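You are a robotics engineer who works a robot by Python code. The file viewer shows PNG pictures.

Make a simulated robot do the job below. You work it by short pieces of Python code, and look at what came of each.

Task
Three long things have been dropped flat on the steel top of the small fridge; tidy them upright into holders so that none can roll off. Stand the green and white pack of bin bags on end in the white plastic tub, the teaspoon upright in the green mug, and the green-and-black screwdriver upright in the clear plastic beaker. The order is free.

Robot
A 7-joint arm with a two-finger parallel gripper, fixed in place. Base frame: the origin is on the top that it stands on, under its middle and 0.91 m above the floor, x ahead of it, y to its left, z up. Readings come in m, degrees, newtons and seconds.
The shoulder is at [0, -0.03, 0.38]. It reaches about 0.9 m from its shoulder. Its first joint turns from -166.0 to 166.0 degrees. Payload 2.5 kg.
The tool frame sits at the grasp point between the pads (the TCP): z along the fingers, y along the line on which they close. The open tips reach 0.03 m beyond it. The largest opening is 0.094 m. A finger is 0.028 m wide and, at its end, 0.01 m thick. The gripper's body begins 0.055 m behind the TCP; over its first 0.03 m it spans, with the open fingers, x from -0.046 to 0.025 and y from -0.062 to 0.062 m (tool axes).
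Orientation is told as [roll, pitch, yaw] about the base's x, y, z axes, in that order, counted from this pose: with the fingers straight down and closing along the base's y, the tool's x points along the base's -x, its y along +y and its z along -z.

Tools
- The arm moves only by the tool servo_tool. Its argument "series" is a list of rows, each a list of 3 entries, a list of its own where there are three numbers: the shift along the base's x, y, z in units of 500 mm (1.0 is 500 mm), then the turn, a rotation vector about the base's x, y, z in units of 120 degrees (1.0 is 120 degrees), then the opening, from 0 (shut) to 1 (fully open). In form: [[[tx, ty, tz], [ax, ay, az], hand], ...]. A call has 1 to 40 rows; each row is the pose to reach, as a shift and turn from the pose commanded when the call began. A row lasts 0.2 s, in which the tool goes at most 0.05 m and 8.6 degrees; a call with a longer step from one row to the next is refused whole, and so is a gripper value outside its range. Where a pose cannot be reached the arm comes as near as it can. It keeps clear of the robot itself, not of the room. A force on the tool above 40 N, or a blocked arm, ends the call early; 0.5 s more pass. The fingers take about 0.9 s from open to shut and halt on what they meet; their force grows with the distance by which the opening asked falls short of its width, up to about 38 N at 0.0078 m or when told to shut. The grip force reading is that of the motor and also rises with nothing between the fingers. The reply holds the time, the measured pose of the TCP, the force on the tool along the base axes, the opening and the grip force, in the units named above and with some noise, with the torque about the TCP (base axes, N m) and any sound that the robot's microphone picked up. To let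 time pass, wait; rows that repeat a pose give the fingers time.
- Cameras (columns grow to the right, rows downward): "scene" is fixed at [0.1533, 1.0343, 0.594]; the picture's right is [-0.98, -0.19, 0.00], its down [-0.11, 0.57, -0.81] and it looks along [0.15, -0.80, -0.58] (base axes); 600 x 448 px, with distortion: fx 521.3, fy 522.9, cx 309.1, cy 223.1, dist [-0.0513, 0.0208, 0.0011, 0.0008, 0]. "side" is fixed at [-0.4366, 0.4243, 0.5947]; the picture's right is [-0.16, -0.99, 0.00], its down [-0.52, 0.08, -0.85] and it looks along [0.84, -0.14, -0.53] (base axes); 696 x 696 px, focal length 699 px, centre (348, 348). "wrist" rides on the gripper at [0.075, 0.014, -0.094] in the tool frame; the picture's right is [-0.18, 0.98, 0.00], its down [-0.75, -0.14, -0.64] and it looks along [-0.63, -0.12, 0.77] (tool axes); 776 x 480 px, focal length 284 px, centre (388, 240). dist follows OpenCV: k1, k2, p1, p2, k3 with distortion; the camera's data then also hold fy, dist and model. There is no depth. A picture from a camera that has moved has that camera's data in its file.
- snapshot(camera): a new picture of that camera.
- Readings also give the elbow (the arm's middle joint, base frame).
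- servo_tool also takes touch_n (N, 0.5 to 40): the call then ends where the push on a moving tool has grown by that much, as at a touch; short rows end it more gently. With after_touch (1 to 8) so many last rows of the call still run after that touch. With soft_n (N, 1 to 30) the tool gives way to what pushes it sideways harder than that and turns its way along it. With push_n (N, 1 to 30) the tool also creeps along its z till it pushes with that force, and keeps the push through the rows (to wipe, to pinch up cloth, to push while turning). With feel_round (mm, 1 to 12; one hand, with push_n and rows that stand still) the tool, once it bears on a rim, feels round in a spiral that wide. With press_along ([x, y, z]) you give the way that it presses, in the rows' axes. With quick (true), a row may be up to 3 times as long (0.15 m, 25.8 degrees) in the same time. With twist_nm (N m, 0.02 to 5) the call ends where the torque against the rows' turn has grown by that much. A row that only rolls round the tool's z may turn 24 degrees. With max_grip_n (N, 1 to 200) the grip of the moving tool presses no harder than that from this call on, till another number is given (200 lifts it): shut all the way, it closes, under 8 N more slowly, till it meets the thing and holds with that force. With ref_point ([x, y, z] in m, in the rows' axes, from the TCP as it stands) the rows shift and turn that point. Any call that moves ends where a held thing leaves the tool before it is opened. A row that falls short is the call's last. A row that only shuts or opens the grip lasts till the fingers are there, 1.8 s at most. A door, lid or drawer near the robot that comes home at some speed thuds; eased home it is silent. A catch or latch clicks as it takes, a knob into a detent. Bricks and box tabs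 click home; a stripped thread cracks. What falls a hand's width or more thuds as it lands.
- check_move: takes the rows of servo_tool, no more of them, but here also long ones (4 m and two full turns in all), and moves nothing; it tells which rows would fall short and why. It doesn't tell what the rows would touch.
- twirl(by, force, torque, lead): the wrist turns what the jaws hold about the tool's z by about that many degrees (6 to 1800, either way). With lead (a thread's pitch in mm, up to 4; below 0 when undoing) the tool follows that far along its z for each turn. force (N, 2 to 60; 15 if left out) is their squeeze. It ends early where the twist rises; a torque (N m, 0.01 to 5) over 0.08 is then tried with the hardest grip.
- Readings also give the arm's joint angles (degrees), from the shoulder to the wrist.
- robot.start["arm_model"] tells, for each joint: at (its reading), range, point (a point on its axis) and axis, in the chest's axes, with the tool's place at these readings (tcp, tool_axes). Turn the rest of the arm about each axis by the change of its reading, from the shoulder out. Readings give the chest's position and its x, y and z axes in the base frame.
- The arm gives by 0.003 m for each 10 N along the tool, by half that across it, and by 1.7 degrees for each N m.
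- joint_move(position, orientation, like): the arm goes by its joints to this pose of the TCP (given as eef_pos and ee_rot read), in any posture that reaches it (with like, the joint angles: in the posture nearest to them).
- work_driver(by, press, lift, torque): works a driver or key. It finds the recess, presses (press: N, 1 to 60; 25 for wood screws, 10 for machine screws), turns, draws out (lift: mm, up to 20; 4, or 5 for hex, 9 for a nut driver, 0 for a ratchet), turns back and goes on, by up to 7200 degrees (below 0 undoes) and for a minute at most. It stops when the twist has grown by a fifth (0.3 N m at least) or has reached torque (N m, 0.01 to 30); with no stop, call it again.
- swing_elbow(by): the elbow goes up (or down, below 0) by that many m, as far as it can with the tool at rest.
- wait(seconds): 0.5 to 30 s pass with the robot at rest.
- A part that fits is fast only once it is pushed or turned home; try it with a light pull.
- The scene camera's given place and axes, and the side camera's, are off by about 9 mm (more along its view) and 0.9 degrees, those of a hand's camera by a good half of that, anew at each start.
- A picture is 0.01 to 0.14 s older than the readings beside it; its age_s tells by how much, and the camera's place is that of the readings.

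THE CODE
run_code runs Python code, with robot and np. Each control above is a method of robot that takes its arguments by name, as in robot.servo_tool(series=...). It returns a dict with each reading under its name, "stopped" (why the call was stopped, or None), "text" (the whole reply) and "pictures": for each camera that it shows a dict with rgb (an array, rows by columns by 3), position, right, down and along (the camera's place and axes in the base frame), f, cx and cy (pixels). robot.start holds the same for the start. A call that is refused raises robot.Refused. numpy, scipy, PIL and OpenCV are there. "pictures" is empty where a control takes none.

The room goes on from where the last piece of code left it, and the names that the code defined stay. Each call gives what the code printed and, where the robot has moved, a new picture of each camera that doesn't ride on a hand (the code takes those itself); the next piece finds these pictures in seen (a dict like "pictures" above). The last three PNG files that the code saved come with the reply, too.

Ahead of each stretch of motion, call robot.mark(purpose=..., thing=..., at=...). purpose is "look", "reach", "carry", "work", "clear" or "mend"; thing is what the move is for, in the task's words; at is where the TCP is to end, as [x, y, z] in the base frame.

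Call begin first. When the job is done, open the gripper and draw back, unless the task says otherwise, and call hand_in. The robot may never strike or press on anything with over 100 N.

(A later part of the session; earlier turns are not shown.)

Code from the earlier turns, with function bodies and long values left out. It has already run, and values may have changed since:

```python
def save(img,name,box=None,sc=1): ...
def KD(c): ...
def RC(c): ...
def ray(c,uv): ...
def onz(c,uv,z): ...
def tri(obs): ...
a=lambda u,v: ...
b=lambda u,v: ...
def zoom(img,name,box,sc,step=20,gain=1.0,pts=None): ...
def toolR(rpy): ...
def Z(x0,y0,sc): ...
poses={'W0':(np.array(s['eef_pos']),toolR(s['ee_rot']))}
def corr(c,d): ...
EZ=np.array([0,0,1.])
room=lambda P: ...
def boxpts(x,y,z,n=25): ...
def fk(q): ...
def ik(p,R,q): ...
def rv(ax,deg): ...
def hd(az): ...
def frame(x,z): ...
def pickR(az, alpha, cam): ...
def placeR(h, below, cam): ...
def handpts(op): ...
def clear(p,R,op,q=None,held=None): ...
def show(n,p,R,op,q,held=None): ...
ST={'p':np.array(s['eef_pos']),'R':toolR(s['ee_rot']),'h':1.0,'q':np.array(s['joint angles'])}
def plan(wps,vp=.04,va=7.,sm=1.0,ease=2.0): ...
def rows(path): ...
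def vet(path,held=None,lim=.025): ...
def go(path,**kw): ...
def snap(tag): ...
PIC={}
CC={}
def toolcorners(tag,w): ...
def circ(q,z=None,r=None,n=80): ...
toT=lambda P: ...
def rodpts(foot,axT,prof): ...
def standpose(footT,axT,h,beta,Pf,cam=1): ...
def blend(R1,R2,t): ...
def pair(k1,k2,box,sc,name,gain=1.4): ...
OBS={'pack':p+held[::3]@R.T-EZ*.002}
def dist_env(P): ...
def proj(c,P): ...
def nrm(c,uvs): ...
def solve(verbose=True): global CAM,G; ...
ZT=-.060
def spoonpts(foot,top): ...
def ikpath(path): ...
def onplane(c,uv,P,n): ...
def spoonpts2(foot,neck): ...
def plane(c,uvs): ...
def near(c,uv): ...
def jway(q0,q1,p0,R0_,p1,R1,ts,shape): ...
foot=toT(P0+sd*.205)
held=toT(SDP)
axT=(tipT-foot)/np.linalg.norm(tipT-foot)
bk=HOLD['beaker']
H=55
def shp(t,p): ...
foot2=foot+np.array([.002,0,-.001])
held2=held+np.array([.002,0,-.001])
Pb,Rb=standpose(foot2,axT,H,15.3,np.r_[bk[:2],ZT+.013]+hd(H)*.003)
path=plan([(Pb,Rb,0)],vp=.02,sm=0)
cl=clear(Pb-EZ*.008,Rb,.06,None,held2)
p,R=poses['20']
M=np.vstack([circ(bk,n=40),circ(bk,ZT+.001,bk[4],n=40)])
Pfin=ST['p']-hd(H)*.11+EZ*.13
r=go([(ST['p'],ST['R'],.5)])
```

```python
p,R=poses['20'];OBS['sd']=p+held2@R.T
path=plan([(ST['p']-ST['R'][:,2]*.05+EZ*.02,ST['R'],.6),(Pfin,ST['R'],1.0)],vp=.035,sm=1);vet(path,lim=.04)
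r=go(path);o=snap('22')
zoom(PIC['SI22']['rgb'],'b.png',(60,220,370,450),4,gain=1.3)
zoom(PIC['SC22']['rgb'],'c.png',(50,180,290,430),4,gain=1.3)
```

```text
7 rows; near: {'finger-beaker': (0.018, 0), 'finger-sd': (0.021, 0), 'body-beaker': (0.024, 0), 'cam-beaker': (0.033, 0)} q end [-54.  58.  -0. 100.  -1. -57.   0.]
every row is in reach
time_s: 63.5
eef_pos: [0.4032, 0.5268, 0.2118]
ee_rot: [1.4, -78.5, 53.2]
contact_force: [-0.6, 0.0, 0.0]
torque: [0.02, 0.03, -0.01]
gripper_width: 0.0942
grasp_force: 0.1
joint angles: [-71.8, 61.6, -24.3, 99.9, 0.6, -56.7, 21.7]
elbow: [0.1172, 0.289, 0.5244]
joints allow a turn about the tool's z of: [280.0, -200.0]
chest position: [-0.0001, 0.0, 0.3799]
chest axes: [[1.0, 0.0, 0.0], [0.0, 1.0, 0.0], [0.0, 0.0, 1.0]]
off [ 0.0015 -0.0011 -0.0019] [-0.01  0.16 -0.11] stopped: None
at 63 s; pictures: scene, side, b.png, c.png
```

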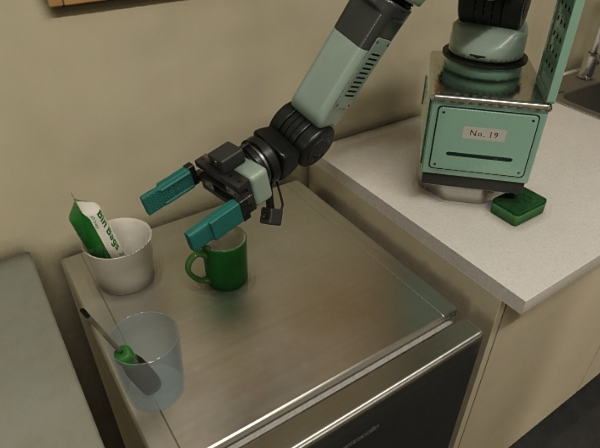

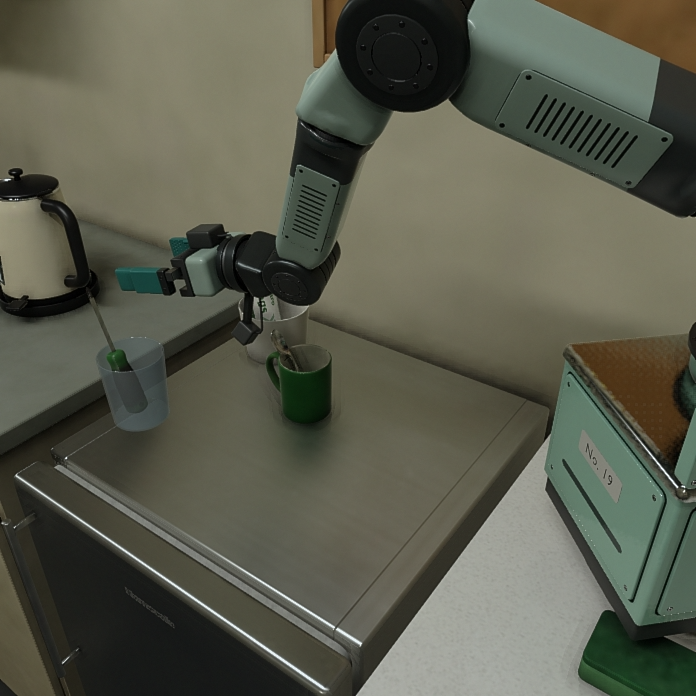

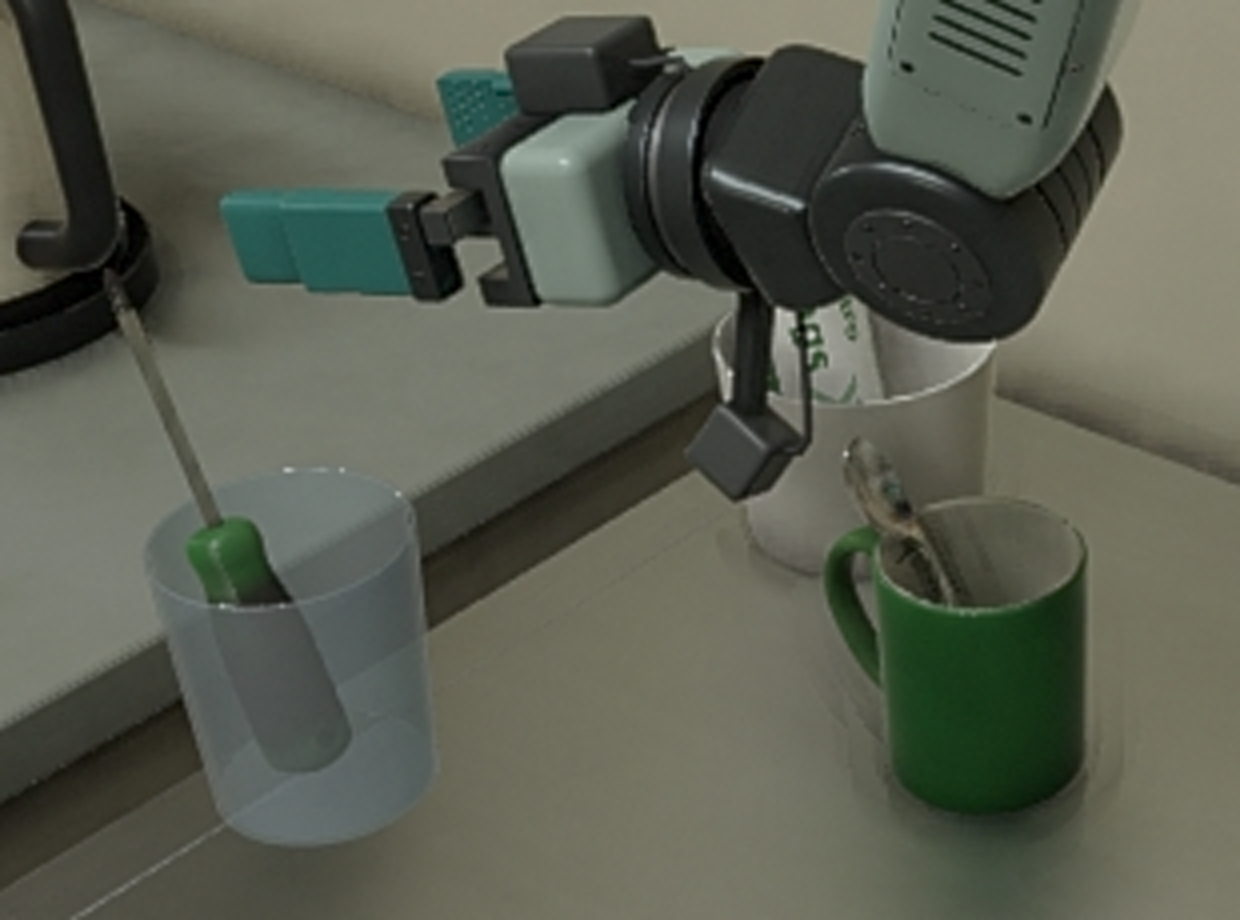

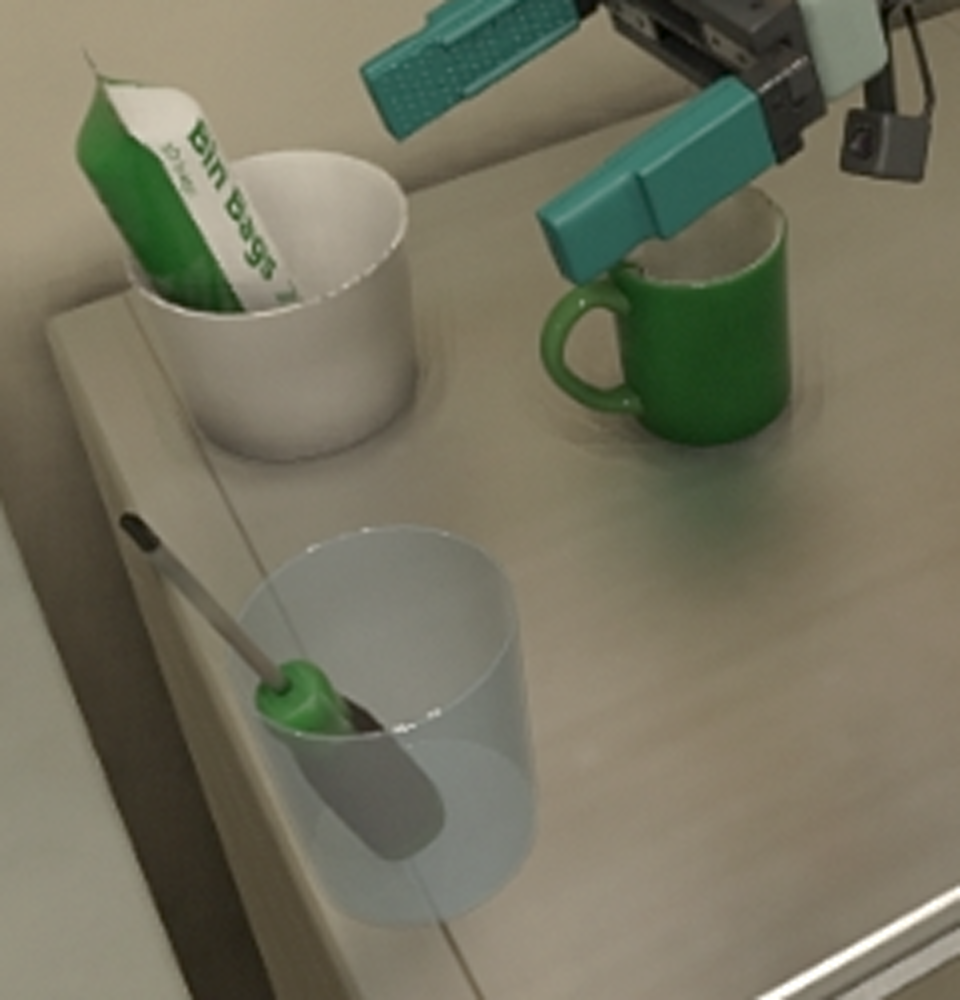

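```python
sb=Z(60,220,4);sa=Z(50,180,4)
tp,e=tri([(CC['SI22'],sb(108,271)),(CC['SC22'],sa(128,520))]);nk,e2=tri([(CC['SI22'],sb(216,524)),(CC['SC22'],sa(283,686))])
v=tp-nk;print('screwdriver lean',np.degrees(np.arccos(v[2]/np.linalg.norm(v))),tp,e,e2)
st,e=tri([(CC['SI15'],Z(130,300,5)(718,150)),(CC['SC15'],Z(170,190,5)(152,210))]);p,R=poses['14'];f=p+R@np.array([.1188,0,.0275]);v=st-f
print('spoon',st,e,np.linalg.norm(v),np.degrees(np.arccos(v[2]/np.linalg.norm(v))))
pt,e=tri([(CC['SI6'],(257.5,237)),(CC['SC6'],(71.5,192))]);print('pack top corner',pt,e,'lean about',np.degrees(np.arctan(((pt-[.6202,.3946,0])@hd(40))/(pt[2]+.057))))
o=snap('23');OV=[]
pair('SC6','SC23',(60,180,170,300),6,'a.png');pair('SI16','SI23',(255,320,345,430),6,'b.png');pair('SC21','SC23',(70,295,200,420),5,'c.png')
```

```text
screwdriver lean 16.68186527590833 [0.4932 0.6495 0.1399] [0.0004, 0.0004] [0.0002, 0.0002]
spoon [0.4475 0.3933 0.0738] [0.0002, 0.0002] 0.13396664998183025 17.812939252469203
pack top corner [0.66   0.402  0.1268] [0.001, 0.001] lean about 10.835374068464922
at 63 s; pictures: a.png, b.png, c.png
```

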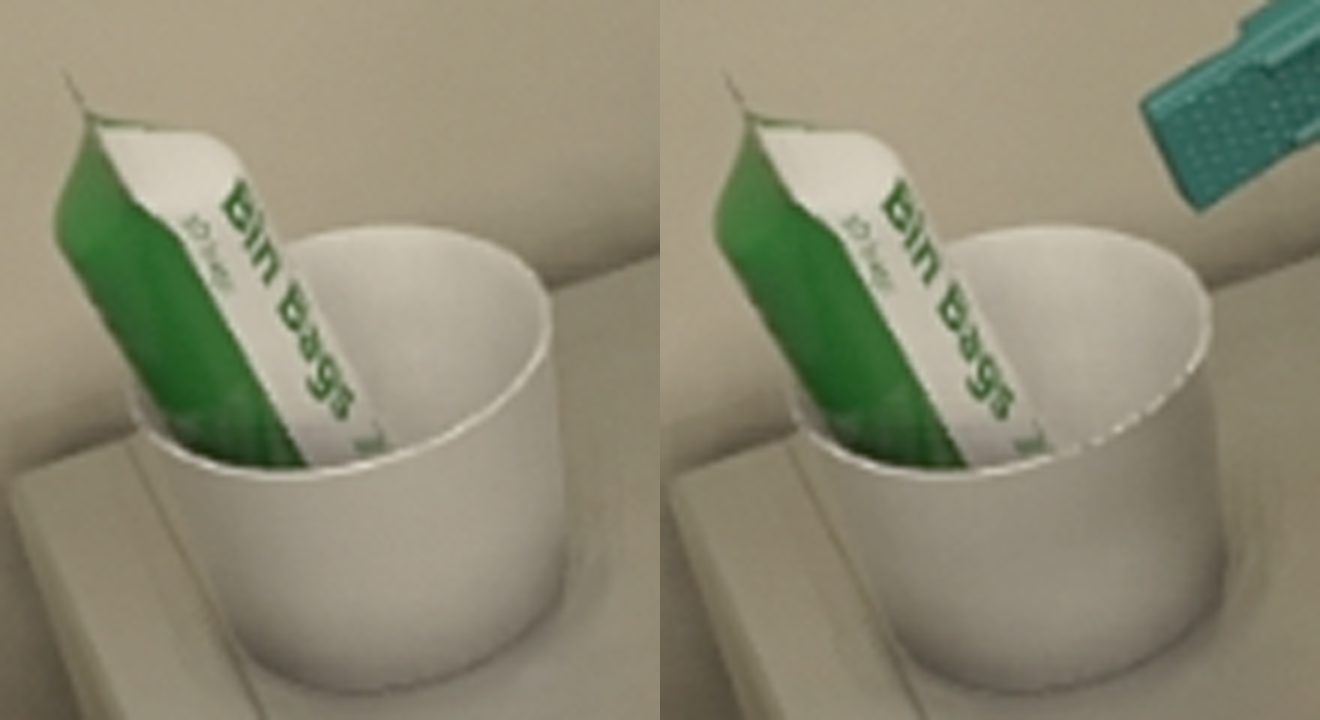

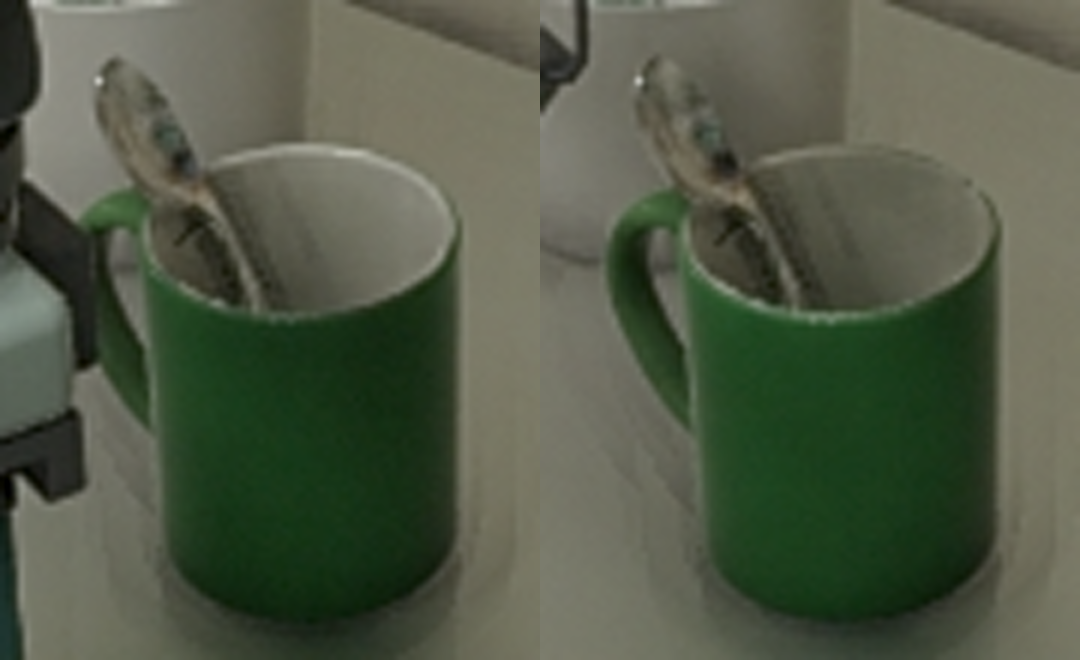

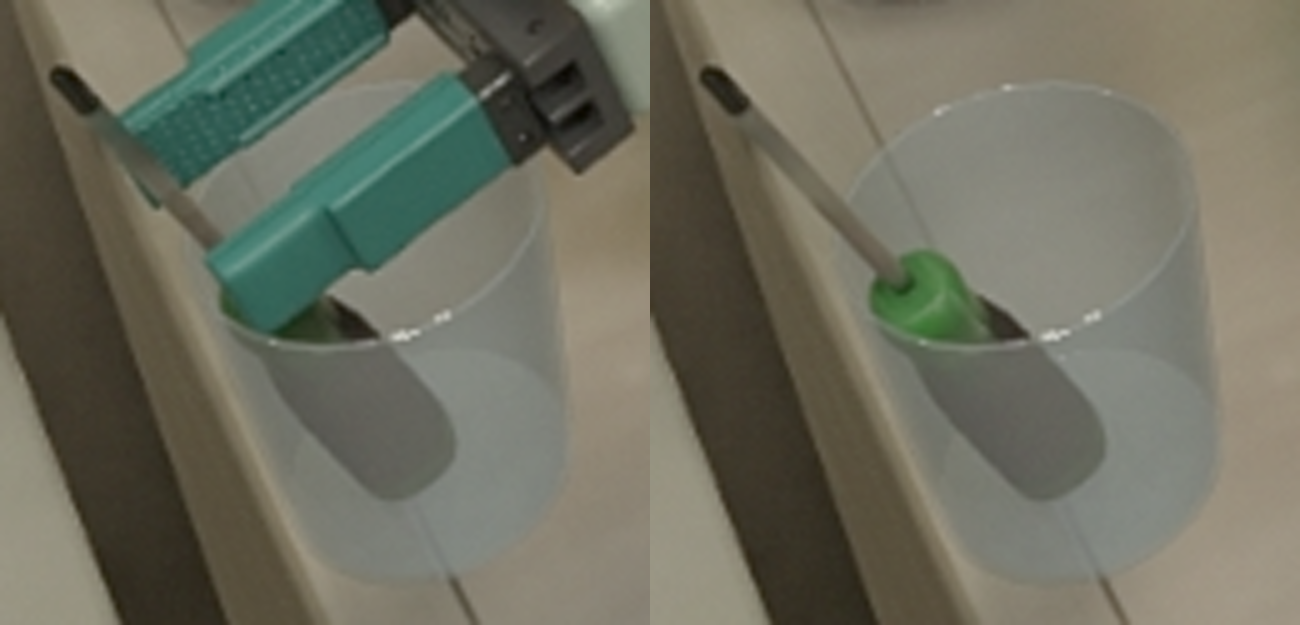

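Request:
hand_in()

```text
Handed in.
```

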